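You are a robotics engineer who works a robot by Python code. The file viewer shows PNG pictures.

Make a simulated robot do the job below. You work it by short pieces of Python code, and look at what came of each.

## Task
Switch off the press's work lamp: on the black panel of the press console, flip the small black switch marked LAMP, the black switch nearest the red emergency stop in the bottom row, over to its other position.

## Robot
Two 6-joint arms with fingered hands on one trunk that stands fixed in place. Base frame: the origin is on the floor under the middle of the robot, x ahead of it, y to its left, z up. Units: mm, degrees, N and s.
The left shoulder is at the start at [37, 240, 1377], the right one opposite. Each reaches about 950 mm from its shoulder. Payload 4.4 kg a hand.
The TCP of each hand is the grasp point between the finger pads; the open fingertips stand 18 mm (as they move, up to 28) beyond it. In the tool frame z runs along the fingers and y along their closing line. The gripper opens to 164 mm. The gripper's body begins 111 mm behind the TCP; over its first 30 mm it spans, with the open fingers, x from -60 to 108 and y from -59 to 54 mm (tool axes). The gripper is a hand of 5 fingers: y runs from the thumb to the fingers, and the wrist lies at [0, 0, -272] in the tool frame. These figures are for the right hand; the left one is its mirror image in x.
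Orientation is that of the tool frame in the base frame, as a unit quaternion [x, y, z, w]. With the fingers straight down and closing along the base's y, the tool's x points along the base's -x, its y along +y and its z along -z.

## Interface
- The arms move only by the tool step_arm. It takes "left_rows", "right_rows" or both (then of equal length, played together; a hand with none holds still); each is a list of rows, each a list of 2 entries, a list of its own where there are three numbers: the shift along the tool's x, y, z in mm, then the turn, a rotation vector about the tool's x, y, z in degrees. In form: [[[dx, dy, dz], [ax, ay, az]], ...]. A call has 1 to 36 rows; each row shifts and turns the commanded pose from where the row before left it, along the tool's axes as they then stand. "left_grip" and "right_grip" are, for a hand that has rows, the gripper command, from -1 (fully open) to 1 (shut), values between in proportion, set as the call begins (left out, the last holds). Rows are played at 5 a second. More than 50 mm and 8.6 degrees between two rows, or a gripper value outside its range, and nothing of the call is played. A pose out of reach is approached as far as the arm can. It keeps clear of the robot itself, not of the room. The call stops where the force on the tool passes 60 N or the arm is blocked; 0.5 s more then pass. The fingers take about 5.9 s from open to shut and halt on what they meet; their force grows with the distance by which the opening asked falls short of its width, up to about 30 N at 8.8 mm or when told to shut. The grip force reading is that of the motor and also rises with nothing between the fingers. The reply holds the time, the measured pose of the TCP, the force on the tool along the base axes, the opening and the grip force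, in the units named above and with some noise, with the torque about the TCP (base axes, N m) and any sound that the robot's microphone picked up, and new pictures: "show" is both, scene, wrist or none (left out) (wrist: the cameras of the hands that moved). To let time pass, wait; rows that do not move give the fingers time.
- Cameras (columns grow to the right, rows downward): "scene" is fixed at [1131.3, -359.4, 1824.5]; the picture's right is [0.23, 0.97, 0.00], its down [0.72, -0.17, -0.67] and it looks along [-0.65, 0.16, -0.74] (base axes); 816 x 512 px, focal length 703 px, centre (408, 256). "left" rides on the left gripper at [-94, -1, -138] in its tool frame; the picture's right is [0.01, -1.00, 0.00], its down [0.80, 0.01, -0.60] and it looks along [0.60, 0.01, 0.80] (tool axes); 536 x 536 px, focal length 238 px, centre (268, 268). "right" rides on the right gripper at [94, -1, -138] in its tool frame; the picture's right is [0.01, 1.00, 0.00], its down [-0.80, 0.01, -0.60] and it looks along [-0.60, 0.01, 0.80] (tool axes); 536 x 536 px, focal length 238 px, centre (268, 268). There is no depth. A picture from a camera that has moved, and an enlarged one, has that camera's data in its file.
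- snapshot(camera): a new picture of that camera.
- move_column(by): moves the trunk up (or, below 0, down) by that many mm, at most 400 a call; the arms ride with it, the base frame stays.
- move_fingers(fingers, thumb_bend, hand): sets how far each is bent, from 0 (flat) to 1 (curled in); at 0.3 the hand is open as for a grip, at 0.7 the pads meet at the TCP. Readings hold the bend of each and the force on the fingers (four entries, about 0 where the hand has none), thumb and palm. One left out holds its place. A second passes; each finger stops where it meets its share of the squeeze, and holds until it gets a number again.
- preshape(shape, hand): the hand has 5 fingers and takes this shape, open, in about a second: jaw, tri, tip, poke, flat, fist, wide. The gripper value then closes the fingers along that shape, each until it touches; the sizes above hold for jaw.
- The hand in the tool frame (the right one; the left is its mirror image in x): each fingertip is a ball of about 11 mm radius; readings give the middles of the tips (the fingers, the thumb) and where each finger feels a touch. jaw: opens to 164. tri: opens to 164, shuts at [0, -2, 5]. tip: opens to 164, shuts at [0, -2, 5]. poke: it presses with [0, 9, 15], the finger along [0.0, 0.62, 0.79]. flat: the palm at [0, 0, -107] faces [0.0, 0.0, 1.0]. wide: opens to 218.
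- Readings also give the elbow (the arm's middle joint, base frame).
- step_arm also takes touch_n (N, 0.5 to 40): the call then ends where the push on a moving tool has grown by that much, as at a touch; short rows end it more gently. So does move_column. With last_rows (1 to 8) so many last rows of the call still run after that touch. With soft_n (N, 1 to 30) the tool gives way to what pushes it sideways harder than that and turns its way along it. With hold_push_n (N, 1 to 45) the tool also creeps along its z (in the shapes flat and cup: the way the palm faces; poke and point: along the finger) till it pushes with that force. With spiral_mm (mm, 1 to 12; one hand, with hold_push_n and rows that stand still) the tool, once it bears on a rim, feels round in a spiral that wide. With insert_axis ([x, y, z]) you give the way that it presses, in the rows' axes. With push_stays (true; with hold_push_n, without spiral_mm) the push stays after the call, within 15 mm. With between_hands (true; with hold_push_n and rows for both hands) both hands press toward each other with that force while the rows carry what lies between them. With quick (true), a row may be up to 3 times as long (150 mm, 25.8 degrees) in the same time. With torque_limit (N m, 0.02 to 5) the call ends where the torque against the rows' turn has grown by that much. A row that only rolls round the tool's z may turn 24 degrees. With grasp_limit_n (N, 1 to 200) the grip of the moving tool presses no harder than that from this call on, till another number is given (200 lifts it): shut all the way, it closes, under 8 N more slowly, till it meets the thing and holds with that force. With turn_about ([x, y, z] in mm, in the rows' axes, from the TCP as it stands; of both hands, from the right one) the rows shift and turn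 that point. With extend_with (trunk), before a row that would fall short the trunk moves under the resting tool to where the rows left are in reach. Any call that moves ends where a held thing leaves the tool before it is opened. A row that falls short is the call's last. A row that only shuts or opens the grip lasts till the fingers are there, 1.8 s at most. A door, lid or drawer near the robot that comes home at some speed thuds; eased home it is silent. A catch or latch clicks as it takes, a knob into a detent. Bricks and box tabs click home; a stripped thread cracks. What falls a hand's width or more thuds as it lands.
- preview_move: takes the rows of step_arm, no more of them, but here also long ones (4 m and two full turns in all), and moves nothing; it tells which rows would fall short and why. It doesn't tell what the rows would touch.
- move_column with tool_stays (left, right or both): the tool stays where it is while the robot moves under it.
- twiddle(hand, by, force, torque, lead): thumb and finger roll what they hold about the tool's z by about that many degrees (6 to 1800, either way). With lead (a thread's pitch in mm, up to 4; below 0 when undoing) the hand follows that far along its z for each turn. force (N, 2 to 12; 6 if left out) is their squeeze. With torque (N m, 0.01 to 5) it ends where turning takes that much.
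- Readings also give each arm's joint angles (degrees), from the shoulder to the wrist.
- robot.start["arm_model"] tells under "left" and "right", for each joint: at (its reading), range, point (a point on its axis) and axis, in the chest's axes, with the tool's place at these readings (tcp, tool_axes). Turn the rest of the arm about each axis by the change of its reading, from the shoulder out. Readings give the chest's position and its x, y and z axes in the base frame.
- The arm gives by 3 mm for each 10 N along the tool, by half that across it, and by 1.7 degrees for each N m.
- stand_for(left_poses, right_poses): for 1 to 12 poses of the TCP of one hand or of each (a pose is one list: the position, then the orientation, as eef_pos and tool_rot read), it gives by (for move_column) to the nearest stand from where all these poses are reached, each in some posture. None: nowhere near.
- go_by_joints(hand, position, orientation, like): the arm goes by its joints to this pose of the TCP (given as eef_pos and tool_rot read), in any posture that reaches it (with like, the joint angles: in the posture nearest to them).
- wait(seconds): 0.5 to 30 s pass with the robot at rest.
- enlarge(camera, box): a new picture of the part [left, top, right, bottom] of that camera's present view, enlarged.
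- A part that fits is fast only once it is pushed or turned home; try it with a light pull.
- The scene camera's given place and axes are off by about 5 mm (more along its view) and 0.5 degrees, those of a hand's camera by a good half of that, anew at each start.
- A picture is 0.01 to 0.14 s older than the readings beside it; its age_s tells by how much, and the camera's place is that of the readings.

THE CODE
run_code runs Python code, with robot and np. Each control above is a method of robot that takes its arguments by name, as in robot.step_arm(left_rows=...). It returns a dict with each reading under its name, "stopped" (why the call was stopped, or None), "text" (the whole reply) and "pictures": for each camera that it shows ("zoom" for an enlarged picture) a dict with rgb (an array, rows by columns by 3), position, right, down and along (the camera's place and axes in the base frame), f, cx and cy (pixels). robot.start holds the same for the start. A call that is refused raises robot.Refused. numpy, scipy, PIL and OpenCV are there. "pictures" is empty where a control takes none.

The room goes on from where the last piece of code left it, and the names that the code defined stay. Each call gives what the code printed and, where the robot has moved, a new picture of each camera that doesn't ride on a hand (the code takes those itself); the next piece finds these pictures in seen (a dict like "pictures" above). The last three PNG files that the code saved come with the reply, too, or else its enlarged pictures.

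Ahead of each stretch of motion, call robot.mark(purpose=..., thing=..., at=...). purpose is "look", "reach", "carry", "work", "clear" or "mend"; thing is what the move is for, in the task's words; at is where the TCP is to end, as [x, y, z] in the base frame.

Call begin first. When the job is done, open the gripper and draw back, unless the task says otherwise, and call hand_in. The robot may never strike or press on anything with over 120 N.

Request:
begin()

```text
The code runs in /workdir/runs/start0.
time_s: 0.0
left_eef_pos: [654.1, 241.5, 978.3]
left_tool_rot: [0.0, 1.0, 0.001, -0.001]
left_ft_force: [0.3, 0.3, -0.6]
left_ft_torque: [0.0, 0.01, -0.01]
left_gripper_width: 164.0
left_grasp_force: 0.1
left_shape: jaw
left_bend: [0.3, 0.3]
left_finger forces: [0.0, 0.1, 0.0, 0.0, 0.1, 0.1]
left_fingertips: [[-43.0, 93.6, 7.1], [-14.5, 93.2, 5.7], [14.0, 92.2, 5.7], [43.0, 92.3, 5.6], [-0.3, -96.8, 2.4]]
left_joint angles: [50.7, 13.8, 0.0, 59.5, 15.9, -108.3, 98.0]
left_elbow: [327.3, 278.9, 1178.2]
right_eef_pos: [369.5, -494.2, 1294.1]
right_tool_rot: [0.0, 1.0, 0.0, -0.001]
right_ft_force: [0.7, 0.0, 0.4]
right_ft_torque: [-0.01, 0.0, 0.02]
right_gripper_width: 164.0
right_grasp_force: 0.1
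right_shape: jaw
right_bend: [0.3, 0.3]
right_finger forces: [0.0, 0.0, 0.1, 0.0, 0.0, 0.1]
right_fingertips: [[43.6, 93.6, 6.9], [14.2, 92.6, 6.7], [-13.6, 93.0, 6.5], [-43.0, 92.5, 6.8], [0.2, -96.0, 3.9]]
right_joint angles: [15.5, 112.1, 0.0, 105.3, -64.6, 98.1, 108.9]
right_elbow: [49.5, -566.4, 1508.8]
trunk travel left (down, up): [-621.0, 120.0]
chest position: [9.2, -2.5, 1369.3]
chest axes: [[1.0, -0.0002, -0.009], [0.0002, 1.0, 0.0021], [0.009, -0.0021, 1.0]]
at 0 s; pictures: scene
```

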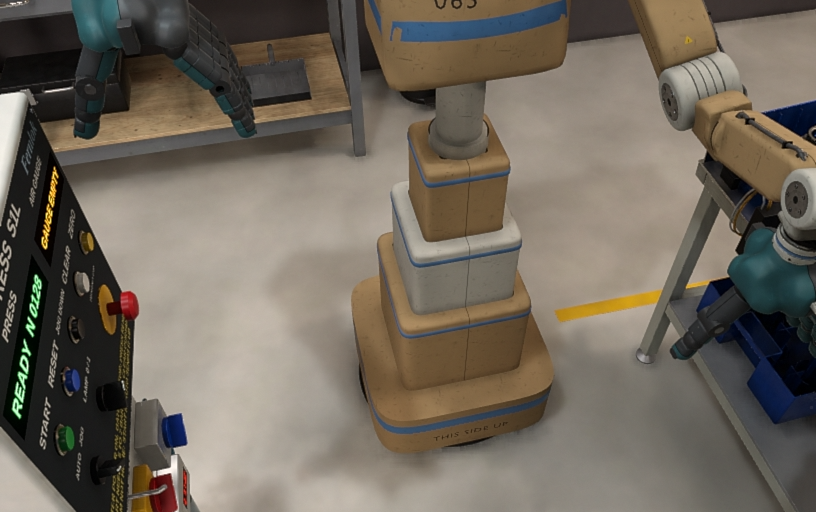

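```python
from PIL import Image
def sv(p,n):
    Image.fromarray(p['rgb']).save(n)
print(robot.start.keys())
print(robot.start['arm_model'])
r=robot.enlarge(camera='scene',box=[0,250,210,512]); z0=r['pictures']['zoom']; sv(z0,'z0.png')
print({k:v for k,v in z0.items() if k!='rgb'})
r=robot.snapshot(camera='right'); print(r['pictures'].keys()); r0=r['pictures']['right']; sv(r0,'r0.png')
r=robot.snapshot(camera='left'); l0=r['pictures']['left']; sv(l0,'l0.png')
print({k:v for k,v in r0.items() if k!='rgb'})
print({k:v for k,v in l0.items() if k!='rgb'})
```

```text
dict_keys(['stopped', 'text', 'time_s', 'left_eef_pos', 'left_tool_rot', 'left_ft_force', 'left_ft_torque', 'left_gripper_width', 'left_grasp_force', 'left_shape', 'left_bend', 'left_finger forces', 'left_fingertips', 'left_joint angles', 'left_elbow', 'right_eef_pos', 'right_tool_rot', 'right_ft_force', 'right_ft_torque', 'right_gripper_width', 'right_grasp_force', 'right_shape', 'right_bend', 'right_finger forces', 'right_fingertips', 'right_joint angles', 'right_elbow', 'trunk travel left (down, up)', 'chest position', 'chest axes', 'pictures', 'arm_model'])
{'left': {'at': [50.71, 13.84, 0.0, 59.51, 15.92, -108.32, 97.96], 'range': [[-66.0, 170.0], [-23.0, 147.0], [0.0, 0.0], [2.0, 144.0], [-164.0, 164.0], [-115.0, 115.0], [-172.0, 172.0]], 'point': [[11.9, 173.3, 0.8], [28.3, 243.0, 8.2], [110.6, 256.8, -57.3], [322.2, 281.8, -187.0], [430.7, 275.3, -180.8], [638.4, 246.4, -108.0], [639.2, 246.2, -163.0]], 'axis': [[0.0017, -0.956, -0.2935], [0.6288, -0.2272, 0.7436], [0.0, 0.0, 0.0], [-0.0437, -0.9652, -0.2579], [-0.9358, 0.13, -0.3278], [-0.138, -0.9904, 0.0013], [-0.0139, 0.0033, 0.9999]], 'slides': [False, False, False, False, False, False, False], 'tcp': [642.2, 245.5, -380.0], 'tool_axes': [[-0.9999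, -0.0006, -0.0139], [-0.0005, 1.0, -0.0033], [0.0139, -0.0033, -0.9999]]}, 'right': {'at': [15.46, 112.13, 0.0, 105.28, -64.6, 98.14, 108.86], 'range': [[-66.0, 170.0], [-23.0, 147.0], [0.0, 0.0], [2.0, 144.0], [-164.0, 164.0], [-115.0, 115.0], [-172.0, 172.0]], 'point': [[11.9, -167.5, 1.5], [17.5, -239.3, 2.4], [14.9, -337.5, 42.2], [38.3, -564.4, 143.2], [143.0, -557.8, 172.4], [350.5, -486.7, 206.1], [351.2, -486.9, 151.1]], 'axis': [[-0.0018, -0.9547, 0.2975], [-0.9623, -0.0793, -0.2601], [0.0, 0.0, 0.0], [-0.2708, 0.368, 0.8895], [0.9349, 0.3206, 0.1519], [-0.3233, 0.9463, -0.0077], [0.0124, -0.0039, -0.9999]], 'slides': [False, False, False, False, False, False, False], 'tcp': [353.9, -487.7, -65.8], 'tool_axes': [[-0.9999, -0.0001, -0.0124], [0.0, 1.0, -0.0039], [0.0124, -0.0039, -0.9999]]}}
{'position': array([1131.3, -359.4, 1824.5]), 'right': array([0.2332, 0.9724, 0.    ]), 'down': array([ 0.7191, -0.1724, -0.6732]), 'along': array([-0.6546,  0.157 , -0.7395]), 'f': 1374.5, 'cx': 797.3, 'cy': 11.7, 'age_s': 0.113}
dict_keys(['right'])
{'position': array([ 276. , -493.3, 1432.5]), 'right': array([-1.150e-02,  9.999e-01,  1.000e-04]), 'down': array([0.8014, 0.0092, 0.598 ]), 'along': array([ 0.5979,  0.0069, -0.8015]), 'f': 238.5, 'cx': 268.0, 'cy': 268.0, 'age_s': 0.027}
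{'position': array([ 746.9,  239.7, 1117.5]), 'right': array([-0.0128, -0.9999, -0.0012]), 'down': array([-0.8004,  0.0095,  0.5994]), 'along': array([-0.5994,  0.0087, -0.8005]), 'f': 238.5, 'cx': 268.0, 'cy': 268.0, 'age_s': 0.043}
at 0 s; pictures: z0.png, r0.png, l0.png
```

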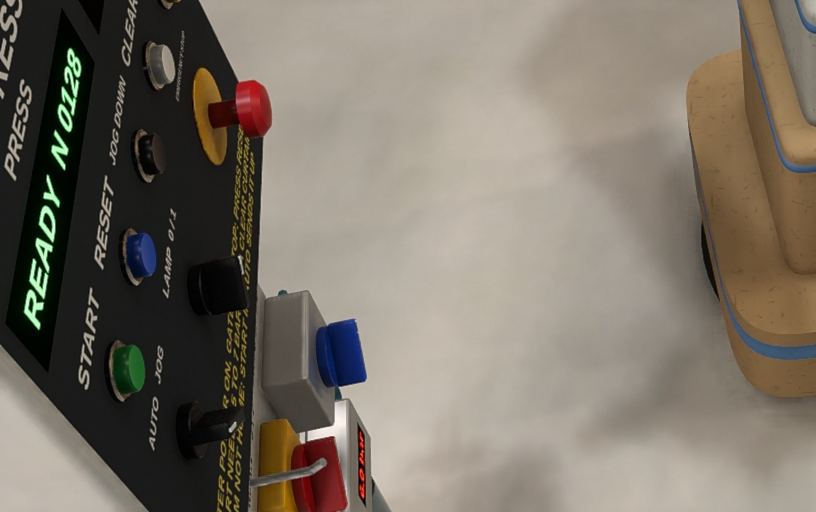

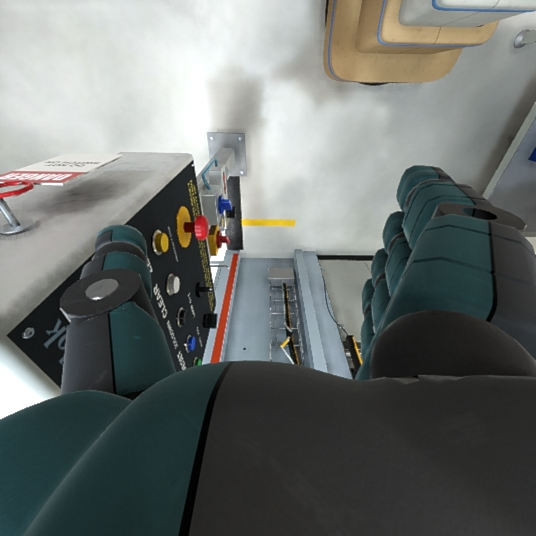

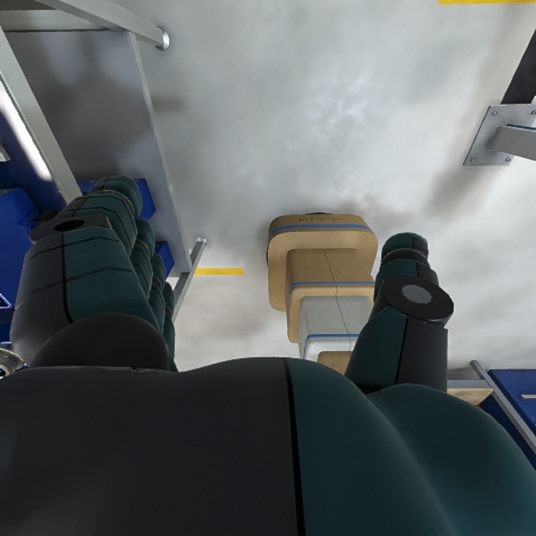

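```python
r=robot.enlarge(camera='scene',box=[60,360,160,435]); z1=r['pictures']['zoom']; sv(z1,'z1.png')
print({k:v for k,v in z1.items() if k!='rgb'}, z1['rgb'].shape)
r=robot.enlarge(camera='right',box=[130,190,310,370]); z2=r['pictures']['zoom']; sv(z2,'z2.png')
print({k:v for k,v in z2.items() if k!='rgb'}, z2['rgb'].shape)
r=robot.enlarge(camera='right',box=[165,270,245,350]); z3=r['pictures']['zoom']; sv(z3,'z3.png')
print({k:v for k,v in z3.items() if k!='rgb'}, z3['rgb'].shape)
```

```text
{'position': array([1131.3, -359.4, 1824.5]), 'right': array([0.2332, 0.9724, 0.    ]), 'down': array([ 0.7191, -0.1724, -0.6732]), 'along': array([-0.6546,  0.157 , -0.7395]), 'f': 4801.6, 'cx': 2442.3, 'cy': -710.0, 'age_s': 0.113} (512, 816, 3)
{'position': array([ 276. , -493.3, 1432.5]), 'right': array([-1.150e-02,  9.999e-01,  1.000e-04]), 'down': array([0.8014, 0.0092, 0.598 ]), 'along': array([ 0.5979,  0.0069, -0.8015]), 'f': 710.1, 'cx': 410.9, 'cy': 232.3, 'age_s': 0.027} (536, 536, 3)
{'position': array([ 276. , -493.3, 1432.5]), 'right': array([-1.150e-02,  9.999e-01,  1.000e-04]), 'down': array([0.8014, 0.0092, 0.598 ]), 'along': array([ 0.5979,  0.0069, -0.8015]), 'f': 1597.8, 'cx': 690.1, 'cy': -13.4, 'age_s': 0.027} (536, 536, 3)
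at 0 s; pictures: z1.png, z2.png, z3.png
```

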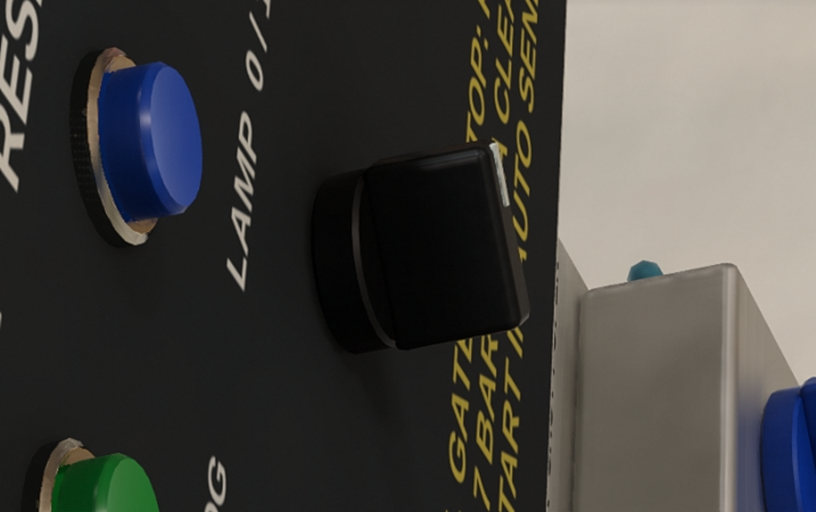

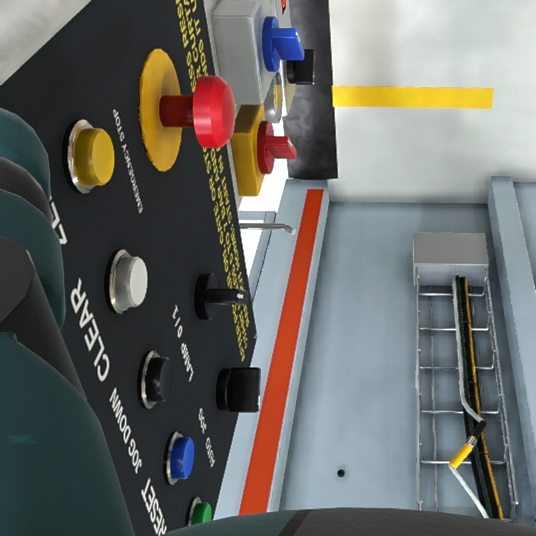

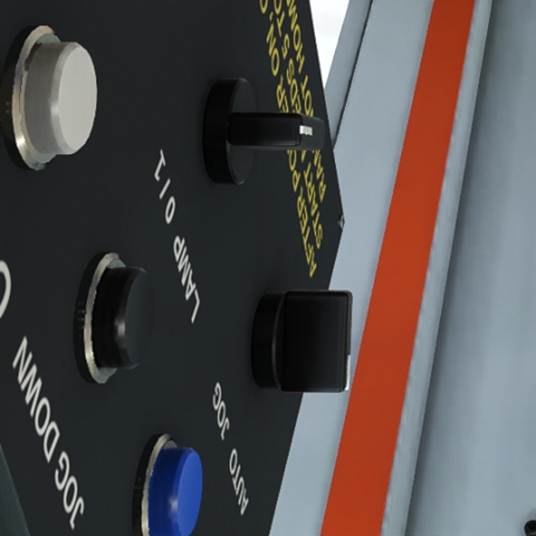

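```python
np.set_printoptions(precision=2,suppress=True)
def ray(p,u,v):
    d=np.array(p['along'])+np.array(p['right'])*(u-p['cx'])/p['f']+np.array(p['down'])*(v-p['cy'])/p['f']
    return np.array(p['position'],float),d/np.linalg.norm(d)
def tri(rs):
    A=np.zeros((3,3));b=np.zeros(3)
    for o,d in rs:
        M=np.eye(3)-np.outer(d,d);A+=M;b+=M@o
    x=np.linalg.solve(A,b)
    return x,[np.linalg.norm(np.cross(x-o,d)) for o,d in rs]
def proj(p,X):
    d=np.array(X)-p['position']; z=d@p['along']
    return np.stack([p['cx']+p['f']*(d@p['right'])/z,p['cy']+p['f']*(d@p['down'])/z],-1)
pts={
 'lampmark':[(z1,500,174),(z3,306,130)],
 'automark':[(z0,233,427),(z3,348,372)],
 'blue':[(z1,175,138),(z3,188,490)],
 'white':[(z0,167,65),(z3,76,97)],
 'black':[(z0,158,153),(z3,140,316)],
 'L':[(z1,243,290),(z3,195,321)],
 'red':[(z0,262,108),(z2,225,111)],
 'green':[(z0,136,369),(z2,207,520)],
}
P={}
for k,v in pts.items():
    P[k],e=tri([ray(*a) for a in v]); print(k,P[k],np.array(e))
r=robot.enlarge(camera='scene',box=[20,200,180,360]); z4=r['pictures']['zoom']; sv(z4,'z4.png')
r=robot.enlarge(camera='scene',box=[20,380,220,512]); z5=r['pictures']['zoom']; sv(z5,'z5.png')
r=robot.enlarge(camera='right',box=[140,140,270,270]); z6=r['pictures']['zoom']; sv(z6,'z6.png')
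```

```text
lampmark [ 595.34 -598.1  1075.67] [5.92 5.92]
automark [ 706.36 -599.23 1074.47] [5.46 5.46]
blue [ 641.91 -619.09 1168.02] [4.96 4.96]
white [ 501.69 -617.69 1169.86] [5.18 5.18]
black [ 571.39 -617.99 1169.63] [4.79 4.79]
L [ 635.56 -628.01 1114.2 ] [6.35 6.35]
red [ 461.97 -590.33 1068.54] [6.01 6.01]
green [ 713.1  -619.78 1166.93] [4.33 4.33]
at 0 s; pictures: z4.png, z5.png, z6.png
```

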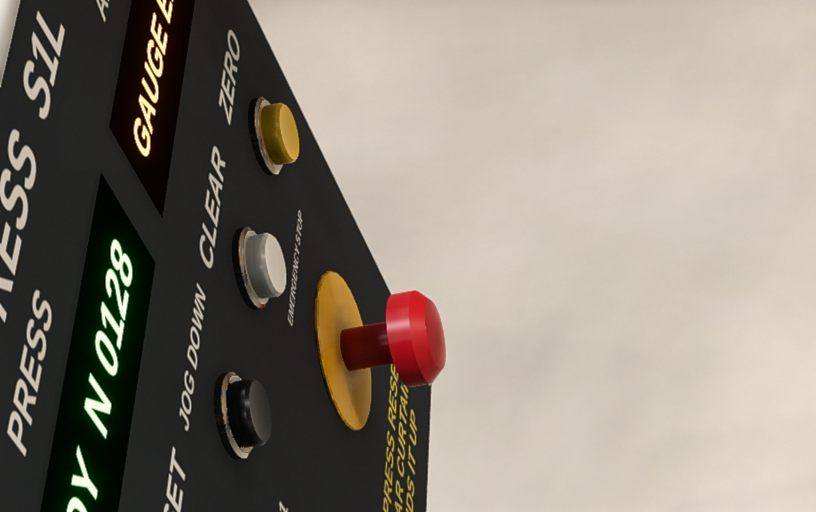

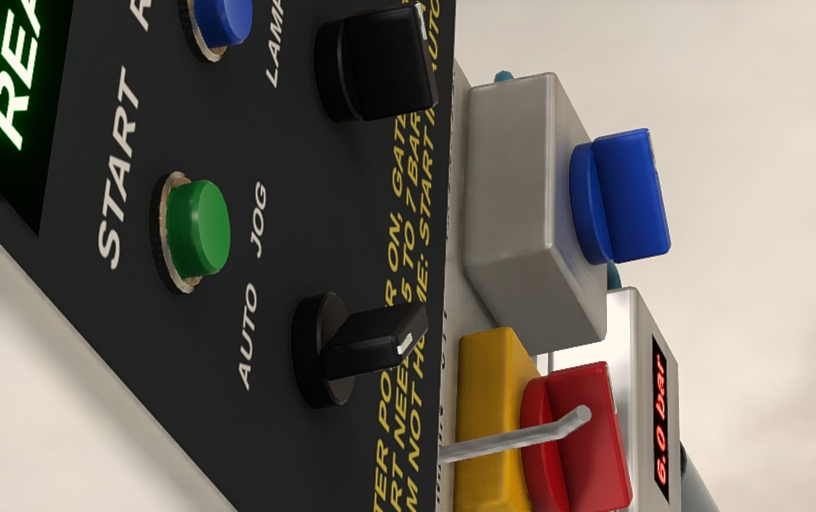

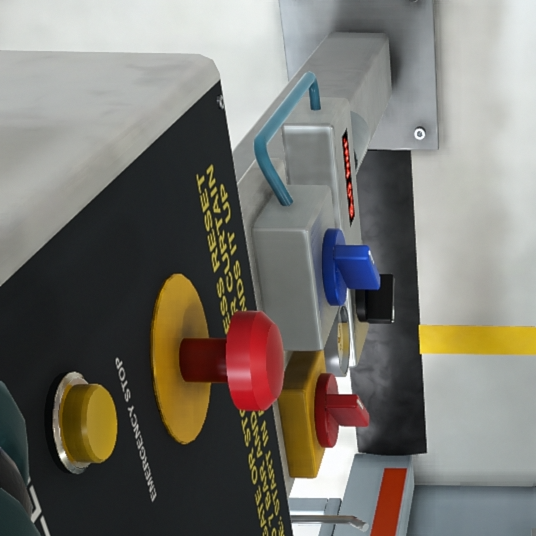

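```python
import cv2
pts2={
 'E':[(z4,290,325),(z6,154,500)],
 'P':[(z4,299,211),(z6,117,358)],
 'A':[(z5,247,390),(z3,245,513)],
 'G':[(z5,262,182),(z3,216,383)],
 '1':[(z0,176,208),(z3,163,150)],
 'disc':[(z4,343,350),(z6,181,358)],
 'C':[(z4,207,268),(z2,102,381)],
 'yel':[(z4,288,133),(z6,100,423)],
}
for k,v in pts2.items():
    P[k],e=tri([ray(*a) for a in v]); print(k,P[k],np.array(e))
def onray(v):
    o,d=ray(*v[1]);x,_=tri([ray(*a) for a in v]);return o+d*((x-o)@d)
Q={k:onray(v) for k,v in {**pts,**pts2}.items()}
for k in Q: print('Q',k,Q[k])
def rect(p,y0,s=2.0,x0=800,x1=380,zt=1330,zb=960):
    xs=np.arange(x0,x1,-1/s);zs=np.arange(zt,zb,-1/s)
    X,Z=np.meshgrid(xs,zs);uv=proj(p,np.stack([X,np.full_like(X,y0),Z],-1)).astype(np.float32)
    return cv2.remap(p['rgb'],uv[...,0],uv[...,1],cv2.INTER_LINEAR)
Image.fromarray(np.hstack([rect(z0,-624),rect(z2,-635)])).save('rect.png')
```

```text
E [ 492.21 -627.12 1125.34] [5.79 5.79]
P [ 431.8  -626.33 1127.22] [5.59 5.59]
A [ 731.32 -629.3  1112.4 ] [5.71 5.71]
G [ 666.33 -628.93 1112.2 ] [4.91 4.91]
1 [ 569.68 -626.65 1112.71] [5.27 5.27]
disc [ 460.98 -625.82 1069.57] [6.36 6.36]
C [ 530.79 -628.14 1206.44] [6.47 6.47]
yel [ 431.13 -616.59 1171.35] [5.6 5.6]
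Q lampmark [ 595.34 -603.76 1077.43]
Q automark [ 706.36 -604.44 1076.1 ]
Q blue [ 641.68 -623.65 1169.96]
Q white [ 501.4  -622.42 1171.96]
Q black [ 571.15 -622.37 1171.53]
Q L [ 635.31 -633.91 1116.54]
Q red [ 462.03 -596.11 1070.21]
Q green [ 712.92 -623.77 1168.6 ]
Q E [ 491.94 -632.45 1127.59]
Q P [ 431.52 -631.46 1129.42]
Q A [ 731.12 -634.61 1114.48]
Q G [ 666.16 -633.5  1114.  ]
Q 1 [ 569.49 -631.54 1114.66]
Q disc [ 460.81 -631.79 1071.78]
Q C [ 530.23 -633.87 1209.41]
Q yel [ 430.79 -621.67 1173.67]
at 0 s; pictures: rect.png
```

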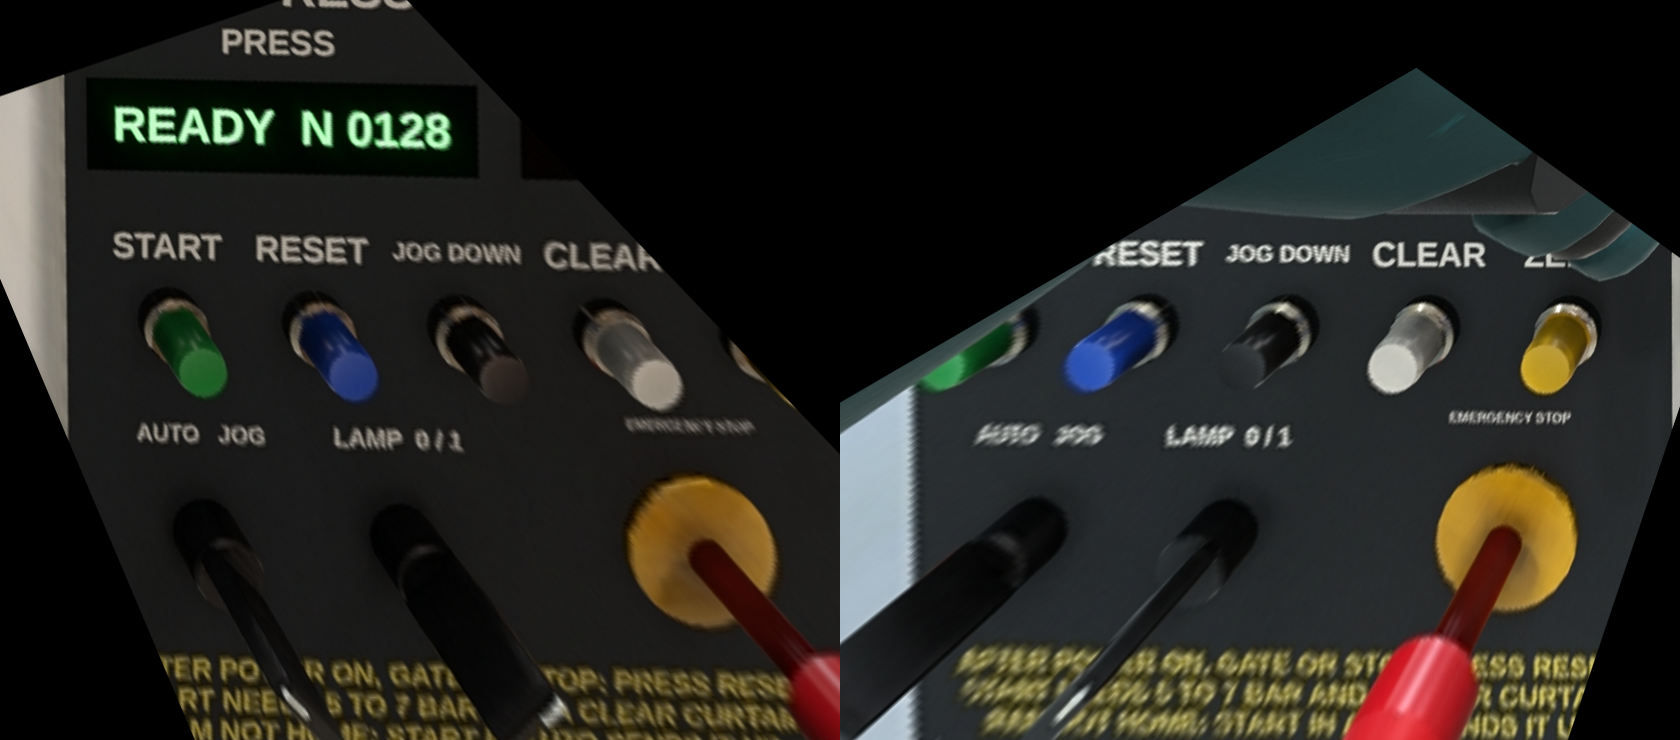

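```python
from scipy.spatial.transform import Rotation as Ro, Slerp
def ony(p,u,v,y):
    o,d=ray(p,u,v);return o+d*(y-o[1])/d[1]
ys=-592.4
a=ony(z1,494,143,ys);b=ony(z1,528,319,ys);print(a,b,np.linalg.norm(a-b),np.degrees(np.arctan2((a-b)[0],(a-b)[2])))
a=ony(z1,495,143,ys);b=ony(z1,507,205,ys);print(a,b,np.linalg.norm(a-b),np.degrees(np.arctan2((a-b)[0],(a-b)[2])))
a=ony(z3,347,390,-604.4);b=ony(z3,351,292,-604.4);print(a,b,np.linalg.norm(a-b),np.degrees(np.arctan2((a-b)[0],(a-b)[2])))
a=ony(z3,306,114,-604);b=ony(z3,306,148,-604);print(a,b,np.linalg.norm(a-b), 34/1597.8*((a-z3['position'])@z3['along']))
def Rt(ang):
    a=np.radians(ang);x=np.array([np.sin(a),0,np.cos(a)]);z=np.array([0,-1.,0]);return Ro.from_matrix(np.c_[x,np.cross(z,x),z])
def rows_from(poses,p0,R0):
    rows=[];p=np.array(p0,float);R=R0
    for q,S in poses:
        rows.append([R.inv().apply(q-p).tolist(),(R.inv()*S).as_rotvec(degrees=True).tolist()]);p=np.array(q,float);R=S
    return rows
st=robot.start
p0=np.array(st['right_eef_pos']);R0=Ro.from_quat(st['right_tool_rot'])
print(robot.stand_for(right_poses=[[601,y,1069]+Rt(a).as_quat().tolist() for y,a in [(-530,-40),(-607,-40),(-607,0),(-607,50),(-500,45)]])['text'])
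pre=np.array([601,-530,1069.])
N=20
sl=Slerp([0,1],Ro.concatenate([R0,Rt(-40)]))
c=np.array([480,-440,1170.])
path=[]
for i in range(1,N+1):
    t=i/N;s=t*t*(3-2*t)
    path.append(((1-s)**2*p0+2*s*(1-s)*c+s*s*pre,sl(s)))
full=path+[(np.array([601,-607,1069.]),Rt(a)) for a in (-40,-20,0,20,40,55)]+[(np.array([601,-500,1069.]),Rt(45))]
r=robot.preview_move(right_rows=rows_from(full,p0,R0));print(r['text'])
print(np.array([[np.linalg.norm(x) for x in r] for r in rows_from(path,p0,R0)]).max(0))
```

```text
[ 591.37 -592.4  1078.13] [ 614.61 -592.4  1055.06] 32.743731267320236 -45.22334034048352
[ 591.   -592.4  1077.56] [ 599.18 -592.4  1069.43] 11.531089650708028 -45.14648181705788
[ 709.99 -604.4  1080.78] [ 687.28 -604.4  1057.41] 32.58664563230993 44.180334514442855
[ 592.1  -604.   1073.94] [ 600.48 -604.   1079.69] 10.16982784240445 10.12083441426275
by: -400.0
right hand would fall short: row 5, 6, 7, 8, 9, 10, 11, 12, 13, 14, 15, 16, 17, 18, 19, 20, 21, 22, 23, 24, 25, 26, 27 (row 5: joint 2 at its end (1 is at the shoulder); short by 14.0 mm and 4.0 degrees; another posture of the arm reaches the last pose; with extend_with the robot looks for a place from which the rows are in reach)
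right fingertips at the last pose, as now bent (base frame): [[560.0, -506.0, 1167.0], [539.0, -506.0, 1146.0], [520.0, -506.0, 1126.0], [499.0, -506.0, 1106.0], [663.0, -503.0, 1003.0]]
[24.34  7.49]
at 0 s; pictures: scene
```

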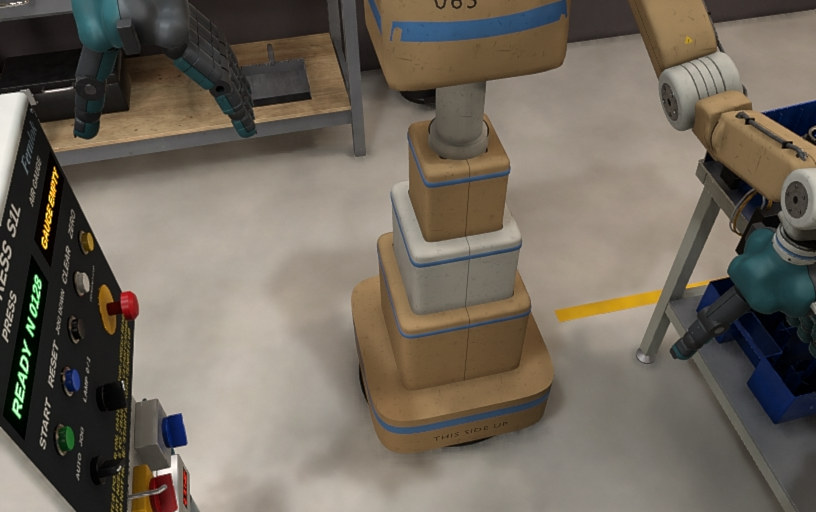

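```python
from scipy.optimize import least_squares
AM=st['arm_model']
def fk(q,side='right',chest=None,axes=None,allp=False):
    m=AM[side]
    chest=np.array(st['chest position'] if chest is None else chest);C=np.array(st['chest axes'] if axes is None else axes).T
    R=np.eye(3);t=np.zeros(3);ps=[]
    for i in range(7):
        pt=np.array(m['point'][i]);ps.append(chest+C@(R@pt+t))
        ax=np.array(m['axis'][i])
        if np.linalg.norm(ax)<.1: continue
        Ri=Ro.from_rotvec(ax/np.linalg.norm(ax)*np.radians(q[i]-m['at'][i])).as_matrix()
        t=t+R@(pt-Ri@pt);R=R@Ri
    p=chest+C@(R@np.array(m['tcp'])+t);T=C@R@np.array(m['tool_axes']).T
    return (p,T,np.array(ps)) if allp else (p,T)
print(fk(st['right_joint angles'],allp=True))
idx=[0,1,3,4,5,6]
def ik(p,R,q0,side='right',dz=0,lim=True):
    rg=np.array(AM[side]['range'])[idx]
    ch=np.array(st['chest position'])+[0,0,dz]
    def f(x):
        q=np.zeros(7);q[idx]=x;pp,T=fk(q,side,ch)
        return np.r_[pp-p,300*(Ro.from_matrix(T)*R.inv()).as_rotvec()]
    x0=np.clip(np.array(q0,float)[idx],rg[:,0]+.1,rg[:,1]-.1)
    s=least_squares(f,x0,bounds=(rg[:,0],rg[:,1]) if lim else (-np.inf,np.inf),max_nfev=60)
    q=np.zeros(7);q[idx]=s.x;return q,np.linalg.norm(s.fun)
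def allik(p,R,side='right',dz=0,n=14):
    rg=np.array(AM[side]['range']);rs=np.random.RandomState(0);out=[]
    for i in range(n):
        q,e=ik(np.array(p,float),R,rs.uniform(rg[:,0],rg[:,1]),side,dz)
        if not any(np.abs(q-o[0]).max()<3 for o in out): out.append((q,e))
    return sorted(out,key=lambda o:o[1])[:4]
for side in ('right','left'):
  for dz in (0,-150,-300,-400):
    for y in (-607,-540):
        print(side,dz,y)
        for q,e in allik([601,y,1069],Rt(0),side,dz,10):
            if e<60: print('   ',q.round(0),round(e,1))
```

```text
(array([ 362.68, -489.84, 1299.33]), array([[-1.,  0.,  0.],
       [ 0.,  1., -0.],
       [-0., -0., -1.]]), array([[  21.08, -170.01, 1370.34],
       [  26.69, -241.81, 1371.04],
       [  24.44, -340.11, 1410.61],
       [  48.71, -567.27, 1510.82],
       [ 153.66, -560.7 , 1539.15],
       [ 361.41, -489.59, 1571.26],
       [ 361.68, -489.64, 1516.26]]))
right 0 -607
    [ 39.  17.   0.  46. 107.  88.   5.] 0.0
    [  40.   17.    0.   42.  -73.  -88. -172.] 5.6
    [ 33.  18.   0.  62. -69. -89. 172.] 35.8
right 0 -540
    [ 39.  11.   0.  49. 103.  93.   4.] 0.0
    [  41.   11.    0.   42.  -78.  -94. -172.] 10.3
    [ 34.  11.   0.  63. -76. -93. 172.] 30.9
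right -150 -607
    [ 40.  22.   0.  69. -69. -94. 162.] 0.0
    [ 40.  22.   0.  69. 111.  94. -18.] 0.0
right -150 -540
    [ 40.  15.   0.  72. -76. -97. 159.] 0.0
    [ 40.  15.   0.  72. 104.  97. -21.] 0.0
right -300 -607
    [ 49.  28.   0.  77. -65. -98. 145.] 0.0
    [ 49.  28.   0.  77. 115.  98. -35.] 0.0
right -300 -540
    [ 51.  20.   0.  79. 107. 100. -38.] 0.0
    [  51.   20.    0.   79.  -73. -100.  142.] 0.0
right -400 -607
    [ 59.  32.   0.  75. 116.  98. -44.] 0.0
    [ 59.  32.   0.  75. -64. -98. 136.] 0.0
right -400 -540
    [  61.   24.    0.   78.  -72. -101.  133.] 0.0
    [ 61.  24.   0.  78. 108. 101. -47.] 0.0
left 0 -607
left 0 -540
left -150 -607
left -150 -540
left -300 -607
left -300 -540
left -400 -607
left -400 -540
at 0 s; pictures: none, as the robot has not moved
```

```python
for y in (-607,-560,-530,-500,-450):
    print(y,[ (a,robot.stand_for(right_poses=[[601,y,1069]+Rt(a).as_quat().tolist()])['text']) for a in (-45,0,55,135,180,235)])
q0=np.array(st['right_joint angles'])
box=np.array([[x,y,z] for x in (-64,64) for y in (-111,105) for z in (-173,18)]+[[120,0,-138]])
def sweep(qa,qb,n=16):
    for s in np.linspace(0,1,n+1):
        q=qa+(qb-qa)*s;p,T,ps=fk(q,allp=True);B=p+box@T.T
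        print(round(s,2),q.round(0),'tcp',p.round(0),'z',T[:,2],'miny',B[B[:,1].argmin()].round(0),'elb',ps[3].round(0),'wr',ps[5].round(0))
q1,e=ik(np.array([601,-530,1069.]),Rt(-45),[39,11,0,49,103,93,0]);print(q1,e)
sweep(q0,q1)
```

```text
-607 [(-45, 'by: -400.0'), (0, 'by: -400.0'), (55, 'by: -400.0'), (135, 'by: -400.0'), (180, 'by: -400.0'), (235, 'by: -400.0')]
-560 [(-45, 'by: -300.0'), (0, 'by: -300.0'), (55, 'by: -300.0'), (135, 'by: -300.0'), (180, 'by: -300.0'), (235, 'by: -300.0')]
-530 [(-45, 'by: -300.0'), (0, 'by: -300.0'), (55, 'by: -300.0'), (135, 'by: -300.0'), (180, 'by: -300.0'), (235, 'by: -300.0')]
-500 [(-45, 'by: -300.0'), (0, 'by: -300.0'), (55, 'by: -300.0'), (135, 'by: -300.0'), (180, 'by: -300.0'), (235, 'by: -300.0')]
-450 [(-45, 'by: -400.0'), (0, 'by: -400.0'), (55, 'by: -400.0'), (135, 'by: -400.0'), (180, 'by: -400.0'), (235, 'by: -400.0')]
[ 38.77  10.05   0.    49.15 101.81  93.89  48.34] 5.486696339344202e-12
0.0 [ 16. 112.   0. 105. -65.  98. 109.] tcp [ 363. -490. 1299.] z [ 0. -0. -1.] miny [ 427. -601. 1282.] elb [  49. -567. 1511.] wr [ 361. -490. 1571.]
0.06 [ 17. 106.   0. 102. -54.  98. 105.] tcp [ 368. -437. 1296.] z [-0.01  0.29 -0.96] miny [ 315. -598. 1428.] elb [  60. -579. 1476.] wr [ 371. -516. 1556.]
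0.12 [ 18.  99.   0.  98. -44.  98. 101.] tcp [ 372. -389. 1309.] z [-0.04  0.56 -0.83] miny [ 333. -586. 1388.] elb [  72. -587. 1440.] wr [ 383. -540. 1535.]
0.19 [ 20.  93.   0.  95. -33.  97.  98.] tcp [ 376. -351. 1338.] z [-0.07  0.77 -0.63] miny [ 353. -565. 1354.] elb [  87. -590. 1405.] wr [ 396. -561. 1510.]
0.25 [ 21.  87.   0.  91. -23.  97.  94.] tcp [ 378. -328. 1378.] z [-0.12  0.92 -0.38] miny [ 373. -537. 1329.] elb [ 103. -589. 1369.] wr [ 411. -577. 1481.]
0.31 [ 23.  80.   0.  88. -13.  97.  90.] tcp [ 381. -321. 1422.] z [-0.17  0.98 -0.1 ] miny [ 392. -507. 1313.] elb [ 120. -583. 1335.] wr [ 427. -588. 1448.]
0.38 [24. 74.  0. 84. -2. 97. 86.] tcp [ 384. -334. 1465.] z [-0.22  0.96  0.19] miny [ 324. -535. 1494.] elb [ 137. -572. 1302.] wr [ 445. -593. 1412.]
0.44 [26. 67.  0. 81.  8. 96. 82.] tcp [ 390. -363. 1500.] z [-0.27  0.84  0.46] miny [ 338. -565. 1464.] elb [ 156. -557. 1270.] wr [ 465. -592. 1374.]
0.5 [27. 61.  0. 77. 19. 96. 79.] tcp [ 400. -405. 1521.] z [-0.31  0.66  0.69] miny [ 463. -605. 1489.] elb [ 174. -538. 1241.] wr [ 485. -584. 1334.]
0.56 [29. 55.  0. 74. 29. 96. 75.] tcp [ 414. -456. 1525.] z [-0.34  0.41  0.85] miny [ 481. -636. 1434.] elb [ 192. -515. 1215.] wr [ 506. -568. 1294.]
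0.62 [30. 48.  0. 70. 39. 95. 71.] tcp [ 435. -509. 1508.] z [-0.34  0.13  0.93] miny [ 502. -652. 1367.] elb [ 209. -489. 1191.] wr [ 526. -544. 1254.]
0.69 [31. 42.  0. 67. 50. 95. 67.] tcp [ 460. -557. 1470.] z [-0.31 -0.16  0.94] miny [ 464. -681. 1470.] elb [ 226. -459. 1170.] wr [ 546. -513. 1216.]
0.75 [33. 36.  0. 63. 60. 95. 63.] tcp [ 490. -593. 1413.] z [-0.27 -0.43  0.86] miny [ 493. -712. 1375.] elb [ 240. -426. 1153.] wr [ 563. -475. 1179.]
0.81 [34. 29.  0. 60. 71. 95. 60.] tcp [ 522. -612. 1339.] z [-0.21 -0.67  0.71] miny [ 522. -714. 1268.] elb [ 253. -390. 1139.] wr [ 579. -430. 1146.]
0.88 [36. 23.  0. 56. 81. 94. 56.] tcp [ 553. -610. 1253.] z [-0.14 -0.85  0.51] miny [ 547. -687. 1156.] elb [ 264. -353. 1128.] wr [ 590. -378. 1116.]
0.94 [37. 16.  0. 53. 91. 94. 52.] tcp [ 581. -582. 1161.] z [-0.06 -0.96  0.26] miny [ 565. -631. 1048.] elb [ 272. -314. 1122.] wr [ 598. -320. 1090.]
1.0 [ 39.  10.   0.  49. 102.  94.  48.] tcp [ 601. -530. 1069.] z [ 0. -1. -0.] miny [ 725. -548. 1102.] elb [ 277. -274. 1118.] wr [ 601. -258. 1069.]
at 0 s; pictures: scene
```

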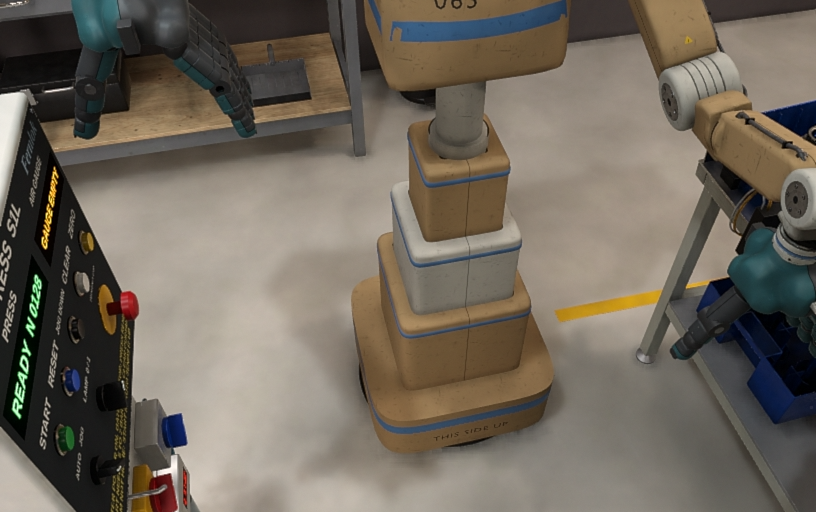

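```python
sc=st['pictures']['scene']
print(ony(z6,220,81,-632),ony(r0,7,335,-632),ony(z3,345,225,-633),ony(sc,28,93,-622))
for k,v in {'bluevalve':[(z5,660,190),(z6,374,267)],'redmain':[(z5,620,435),(z6,364,411)],'hook':[(z5,584,412),(z6,364,526)]}.items():
    print(k,tri([ray(*a) for a in v]))
lo=np.array([375,-900,900.]);hi=np.array([780,-620,1390.])
def dbox(X): return np.linalg.norm(np.maximum(0,np.maximum(lo-X,X-hi)),axis=-1)
hp=np.array([[43,93,7],[-43,93,7],[0,-96,3],[0,-85,-50],[50,75,-50],[-50,75,-50],[53,48,-110],[-53,48,-110],[53,-48,-110],[-53,-48,-110],[105,0,-138],[53,48,-170],[-53,48,-170],[53,-48,-170],[-53,-48,-170]],float)
def clr(q):
    p,T,ps=fk(q,allp=True);H=p+hp@T.T
    fa=np.array([ps[3]+(ps[5]-ps[3])*t for t in np.linspace(0,1,5)])
    return dbox(H).min()-12,dbox(fa).min()-60,H[:,0].max(),p
def ev(qm,n=12):
    o=[clr(q0+(qm-q0)*s) for s in np.linspace(0,1,n+1)]
    ps=np.array([a[3] for a in o]);d=ps[-1]-ps[0];t=np.clip((ps-ps[0])@d/(d@d),0,1)
    dev=np.linalg.norm(ps-ps[0]-np.outer(t,d),axis=1).max()
    L=np.linalg.norm(np.diff(ps,axis=0),axis=1).sum()
    return min(a[0] for a in o[2:]),min(a[1] for a in o),max(a[2] for a in o),dev,L,ps[-1]
res=[]
for a1 in (0,10,20,30):
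 for a2 in (8,18):
  for a4 in (80,95,110,125):
   for a5 in (-80,-50,-20):
    for a6 in (-25,-45,-65):
        qm=np.array([a1,a2,0,a4,a5,a6,50.]);e=ev(qm)
        if e[0]>30 and e[1]>20 and e[3]<190: res.append((e[4]+np.linalg.norm(e[5]-[601,-540,1069]),qm,e))
res.sort(key=lambda r:r[0])
for r in res[:25]: print(round(r[0]),r[1],np.array(r[2][:5]).round(0),r[2][5].round(0))
```

```text
[ 382.07 -632.    952.77] [ 382.85 -632.   1351.48] [ 760.27 -633.    953.38] [ 373.81 -622.   1357.88]
bluevalve (array([ 520.62, -581.75,  823.34]), [np.float64(7.872617097899845), np.float64(7.8726170978996555)])
redmain (array([ 624.52, -597.43,  827.85]), [np.float64(7.165250188864238), np.float64(7.165250188864447)])
hook (array([ 658.56, -588.6 ,  917.45]), [np.float64(7.05291985673277), np.float64(7.052919856732668)])
587 [  0.  18.   0.  95. -80. -25.  50.] [ 69.  25. 691. 140. 502.] [ 626. -459. 1067.]
655 [ 10.  18.   0.  95. -80. -25.  50.] [ 72.  30. 728. 106. 482.] [ 682. -427. 1172.]
662 [  0.   8.   0.  95. -80. -25.  50.] [ 72.  29. 692. 137. 519.] [ 626. -404. 1033.]
666 [  0.  18.   0. 110. -80. -25.  50.] [ 81.  49. 678. 112. 478.] [ 607. -413. 1208.]
677 [ 10.  18.   0.  95. -80. -45.  50.] [ 43.  30. 724. 176. 566.] [ 633. -507. 1170.]
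685 [  0.   8.   0. 110. -80. -25.  50.] [ 84.  49. 679. 110. 492.] [ 607. -383. 1181.]
685 [ 10.   8.   0.  95. -80. -45.  50.] [ 77.  32. 728. 176. 575.] [ 638. -451. 1124.]
696 [ 10.   8.   0.  95. -80. -25.  50.] [ 75.  32. 731. 102. 495.] [ 685. -371. 1139.]
697 [  0.  18.   0. 110. -50. -25.  50.] [ 91.  49. 675. 161. 537.] [ 625. -405. 1152.]
707 [  0.  18.   0.  95. -50. -25.  50.] [ 79.  25. 689. 186. 595.] [ 630. -452. 1008.]
711 [  0.  18.   0. 110. -80. -45.  50.] [ 54.  49. 683. 189. 565.] [ 561. -495. 1202.]
734 [ 10.  18.   0.  95. -50. -25.  50.] [ 82.  30. 729. 164. 573.] [ 696. -419. 1115.]
737 [  0.   8.   0. 110. -50. -25.  50.] [ 94.  49. 676. 158. 551.] [ 625. -365. 1127.]
768 [ 20.  18.   0.  95. -80. -25.  50.] [ 75.  33. 755.  72. 480.] [ 718. -391. 1286.]
780 [ 20.   8.   0.  95. -80. -45.  50.] [ 80.  34. 750. 132. 562.] [ 684. -418. 1231.]
783 [ 10.  18.   0. 110. -80. -25.  50.] [ 84.  51. 702. 100. 494.] [ 637. -382. 1309.]
787 [  0.  18.   0. 110. -20. -25.  50.] [101.  49. 671. 189. 608.] [ 637. -369. 1107.]
788 [ 20.  18.   0.  95. -80. -45.  50.] [ 75.  33. 744. 134. 559.] [ 674. -474. 1276.]
789 [ 10.   8.   0. 110. -80. -25.  50.] [ 87.  52. 705.  85. 503.] [ 640. -352. 1282.]
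791 [ 20.   8.   0.  95. -80. -25.  50.] [ 78.  34. 762.  66. 490.] [ 723. -335. 1253.]
793 [ 10.   8.   0. 110. -80. -45.  50.] [ 90.  52. 705. 156. 579.] [ 602. -434. 1254.]
793 [  0.   8.   0.  95. -50. -25.  50.] [ 82.  29. 689. 180. 611.] [ 630. -386.  977.]
797 [ 10.  18.   0. 110. -50. -25.  50.] [ 94.  51. 705. 132. 538.] [ 664. -373. 1256.]
799 [ 10.   8.   0.  95. -50. -25.  50.] [ 85.  32. 731. 157. 587.] [ 697. -353. 1084.]
811 [ 10.  18.   0. 110. -80. -45.  50.] [ 83.  51. 702. 160. 573.] [ 597. -466. 1295.]
at 0 s; pictures: none, as the robot has not moved
```

```python
qm=np.array([4,13,0,102,-75,-25,50.]);print(ev(qm));sweep(q0,qm,12)
pm,Tm=fk(qm);Rm=Ro.from_matrix(Tm)
for p,R in [(pm,Rm),([601,-545,1069],Rt(135)),([601,-607,1069],Rt(135)),([601,-607,1069],Rt(180)),([601,-607,1069],Rt(235)),([601,-520,1069],Rt(225))]:
    t=robot.preview_move(right_rows=rows_from([(np.array(p,float),R)],p0,R0))['text'].split('\n')[0];print(np.round(p),t)
    print('  ',robot.stand_for(right_poses=[list(map(float,p))+R.as_quat().tolist()])['text'],ik(np.array(p,float),R,[39,11,0,49,-77,-93,0]))
print(robot.stand_for(left_poses=[list(st['left_eef_pos'])+list(st['left_tool_rot'])])['text'])
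```

```text
(np.float64(78.85935417814824), np.float64(39.43803209969079), np.float64(702.1732163047218), np.float64(120.50830422699276), np.float64(492.6308308386326), array([ 645.03, -403.76, 1148.13]))
0.0 [ 16. 112.   0. 105. -65.  98. 109.] tcp [ 363. -490. 1299.] z [ 0. -0. -1.] miny [ 427. -601. 1282.] elb [  49. -567. 1511.] wr [ 361. -490. 1571.]
0.08 [ 15. 104.   0. 105. -65.  88. 104.] tcp [ 415. -455. 1263.] z [ 0.15  0.18 -0.97] miny [ 338. -601. 1401.] elb [  62. -583. 1463.] wr [ 374. -506. 1527.]
0.17 [ 14.  96.   0. 105. -66.  78.  99.] tcp [ 463. -418. 1239.] z [ 0.29  0.36 -0.89] miny [ 378. -590. 1336.] elb [  73. -591. 1414.] wr [ 385. -516. 1480.]
0.25 [ 13.  87.   0. 104. -67.  67.  94.] tcp [ 508. -383. 1226.] z [ 0.42  0.5  -0.76] miny [ 415. -570. 1279.] elb [  82. -592. 1363.] wr [ 394. -520. 1432.]
0.33 [ 12.  79.   0. 104. -68.  57.  89.] tcp [ 548. -353. 1224.] z [ 0.54  0.61 -0.59] miny [ 545. -548. 1315.] elb [  89. -586. 1313.] wr [ 402. -518. 1383.]
0.42 [ 11.  71.   0. 104. -69.  47.  84.] tcp [ 583. -332. 1228.] z [ 0.65  0.65 -0.4 ] miny [ 560. -537. 1288.] elb [  94. -573. 1263.] wr [ 407. -510. 1335.]
0.5 [ 10.  63.   0. 104. -70.  37.  79.] tcp [ 613. -321. 1235.] z [ 0.74  0.64 -0.2 ] miny [ 567. -530. 1261.] elb [  97. -553. 1216.] wr [ 411. -495. 1289.]
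0.58 [  9.  54.   0. 103. -71.  26.  75.] tcp [ 637. -321. 1240.] z [ 0.82  0.57 -0.02] miny [ 566. -525. 1233.] elb [  97. -527. 1172.] wr [ 413. -475. 1244.]
0.67 [  8.  46.   0. 103. -72.  16.  70.] tcp [ 655. -331. 1240.] z [0.89 0.44 0.14] miny [ 559. -520. 1201.] elb [  96. -494. 1132.] wr [ 413. -450. 1203.]
0.75 [  7.  38.   0. 103. -72.   6.  65.] tcp [ 665. -348. 1233.] z [0.93 0.26 0.25] miny [ 543. -513. 1166.] elb [  93. -457. 1097.] wr [ 411. -420. 1166.]
0.83 [  6.  30.   0. 103. -73.  -4.  60.] tcp [ 667. -369. 1215.] z [0.95 0.06 0.3 ] miny [ 521. -500. 1127.] elb [  88. -415. 1067.] wr [ 408. -385. 1134.]
0.92 [  5.  21.   0. 102. -74. -15.  55.] tcp [ 661. -389. 1186.] z [ 0.94 -0.15  0.29] miny [ 673. -510. 1144.] elb [  83. -369. 1045.] wr [ 404. -347. 1107.]
1.0 [  4.  13.   0. 102. -75. -25.  50.] tcp [ 645. -404. 1148.] z [ 0.9  -0.36  0.23] miny [ 632. -520. 1094.] elb [  77. -321. 1029.] wr [ 399. -306. 1086.]
[ 645. -404. 1148.] right hand would fall short: row 1 (row 1: the arm can't take that pose from this posture; short by 321.0 mm and 122.0 degrees; another posture of the arm reaches the last pose; with extend_with the robot looks for a place from which the rows are in reach)
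   by: 0.0 (array([  4.,  13.,   0., 102., -75., -25.,  50.]), np.float64(3.4447486828450207e-13))
[ 601 -545 1069] right hand would fall short: row 1 (row 1: the arm can't take that pose from this posture; short by 325.0 mm and 148.0 degrees; another posture of the arm reaches the last pose; with extend_with the robot looks for a place from which the rows are in reach)
   by: -300.0 (array([ 38.62,  11.46,   0.  ,  48.85, -77.12, -92.88,  48.57]), np.float64(4.722418869898791e-12))
[ 601 -607 1069] right hand would fall short: row 1 (row 1: the arm can't take that pose from this posture; short by 340.0 mm and 148.0 degrees; another posture of the arm reaches the last pose; with extend_with the robot looks for a place from which the rows are in reach)
   by: -400.0 (array([ 38.83,  17.21,   0.  ,  45.63, -72.87, -88.34,  50.46]), np.float64(6.633729733119804e-13))
[ 601 -607 1069] right hand would fall short: row 1 (row 1: the arm can't take that pose from this posture; short by 333.0 mm and 117.0 degrees; another posture of the arm reaches the last pose; with extend_with the robot looks for a place from which the rows are in reach)
   by: -400.0 (array([ 38.83,  17.21,   0.  ,  45.65, -72.87, -88.34,   5.45]), np.float64(8.058689474962624e-13))
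[ 601 -607 1069] right hand would fall short: row 1 (row 1: joint 2 at its end (1 is at the shoulder); short by 254.0 mm and 70.0 degrees; another posture of the arm reaches the last pose; with extend_with the robot looks for a place from which the rows are in reach)
   by: -400.0 (array([ 38.83,  17.21,   0.  ,  45.65, -72.87, -88.34, -49.55]), np.float64(2.861611045095359e-13))
[ 601 -520 1069] right hand would fall short: row 1 (row 1: joint 2 at its end (1 is at the shoulder); short by 247.0 mm and 75.0 degrees; another posture of the arm reaches the last pose; with extend_with the robot looks for a place from which the rows are in reach)
   by: -300.0 (array([ 38.89,   9.11,   0.  ,  49.28, -78.9 , -94.55, -41.79]), np.float64(2.65856134485224e-13))
by: 0.0
at 0 s; pictures: scene
```

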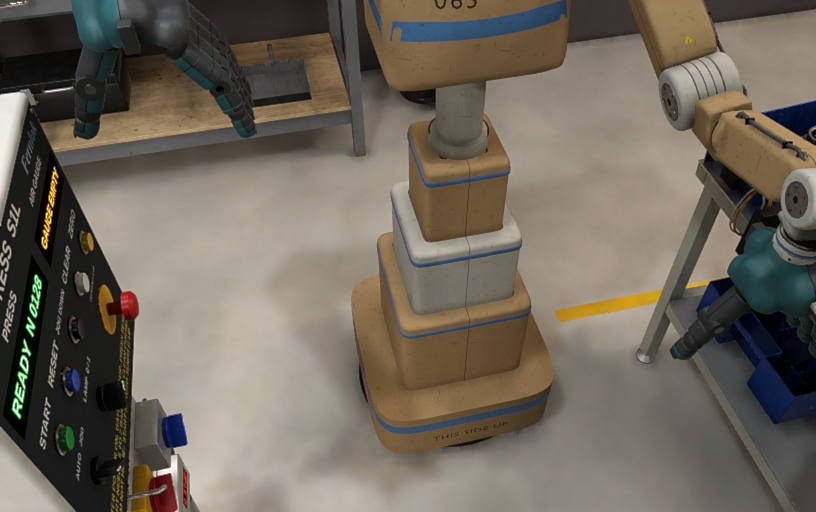

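```python
robot.mark(purpose='reach',thing='the small black switch marked LAMP',at=pm.round(0).tolist())
r=robot.go_by_joints(hand='right',position=pm.tolist(),orientation=Rm.as_quat().tolist(),like=qm.tolist())
print(r['text']);cur=r
r1=robot.snapshot(camera='right')['pictures']['right'];sv(r1,'r1.png')
```

```text
Traceback (most recent call last):
  File "code10", line 2, in <module>
    r=robot.go_by_joints(hand='right',position=pm.tolist(),orientation=Rm.as_quat().tolist(),like=qm.tolist())
Refused: it found no way there; nothing moved
at 0 s; pictures: scene
```

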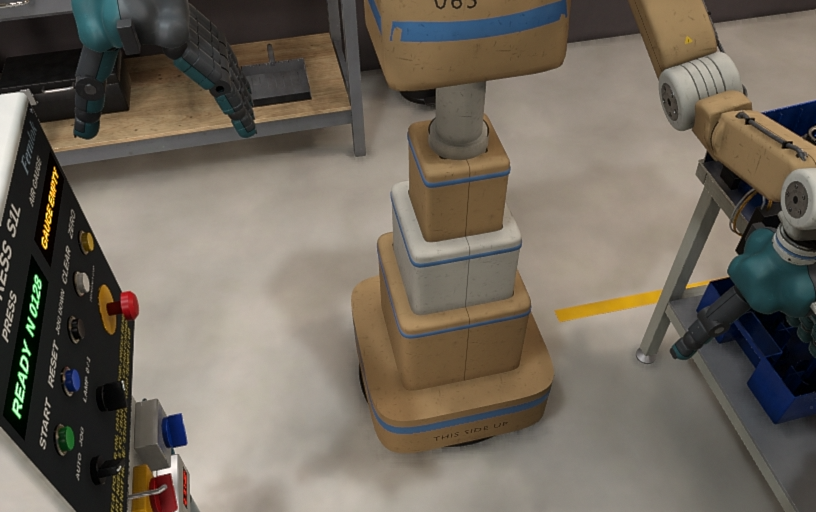

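```python
off=p0-fk(q0)[0];print(off)
def jpath(qs):
    return [(fk(q)[0]+off,Ro.from_matrix(fk(q)[1])) for q in qs]
for qm_ in ([4,13,0,102,-75,-25,50.],[15,18,0,110,-75,-25,50.],[20,18,0,115,-50,30,80.]):
    qm_=np.array(qm_)
    rows=rows_from(jpath([q0+(qm_-q0)*s for s in np.linspace(0,1,25)[1:]]),p0,R0)
    print(qm_,np.array([[np.linalg.norm(x) for x in r] for r in rows]).max(0))
    print(robot.preview_move(right_rows=rows)['text'])
```

```text
[ 6.82 -4.36 -5.23]
[  4.  13.   0. 102. -75. -25.  50.] [36.97  7.6 ]
right hand would fall short: row 20, 21, 22 (row 20: the arm can't take that pose from this posture; short by 15.0 mm and 6.0 degrees; another posture of the arm reaches the last pose; with extend_with the robot looks for a place from which the rows are in reach)
right fingertips at the last pose, as now bent (base frame): [[672.0, -325.0, 1201.0], [660.0, -347.0, 1216.0], [648.0, -367.0, 1230.0], [635.0, -389.0, 1245.0], [648.0, -463.0, 1066.0]]
[ 15.  18.   0. 110. -75. -25.  50.] [36.5  7.8]
right hand would fall short: row 20, 21, 22, 23, 24 (row 20: the arm can't take that pose from this posture; short by 12.0 mm and 6.0 degrees; another posture of the arm reaches the last pose; with extend_with the robot looks for a place from which the rows are in reach)
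right fingertips at the last pose, as now bent (base frame): [[653.0, -282.0, 1402.0], [638.0, -304.0, 1414.0], [623.0, -325.0, 1426.0], [608.0, -346.0, 1438.0], [682.0, -431.0, 1280.0]]
[ 20.  18.   0. 115. -50.  30.  80.] [30.35  6.3 ]
every row is in reach
right fingertips at the last pose, as now bent (base frame): [[450.0, -108.0, 1500.0], [468.0, -129.0, 1508.0], [486.0, -149.0, 1516.0], [505.0, -169.0, 1525.0], [602.0, -79.0, 1383.0]]
at 0 s; pictures: scene
```

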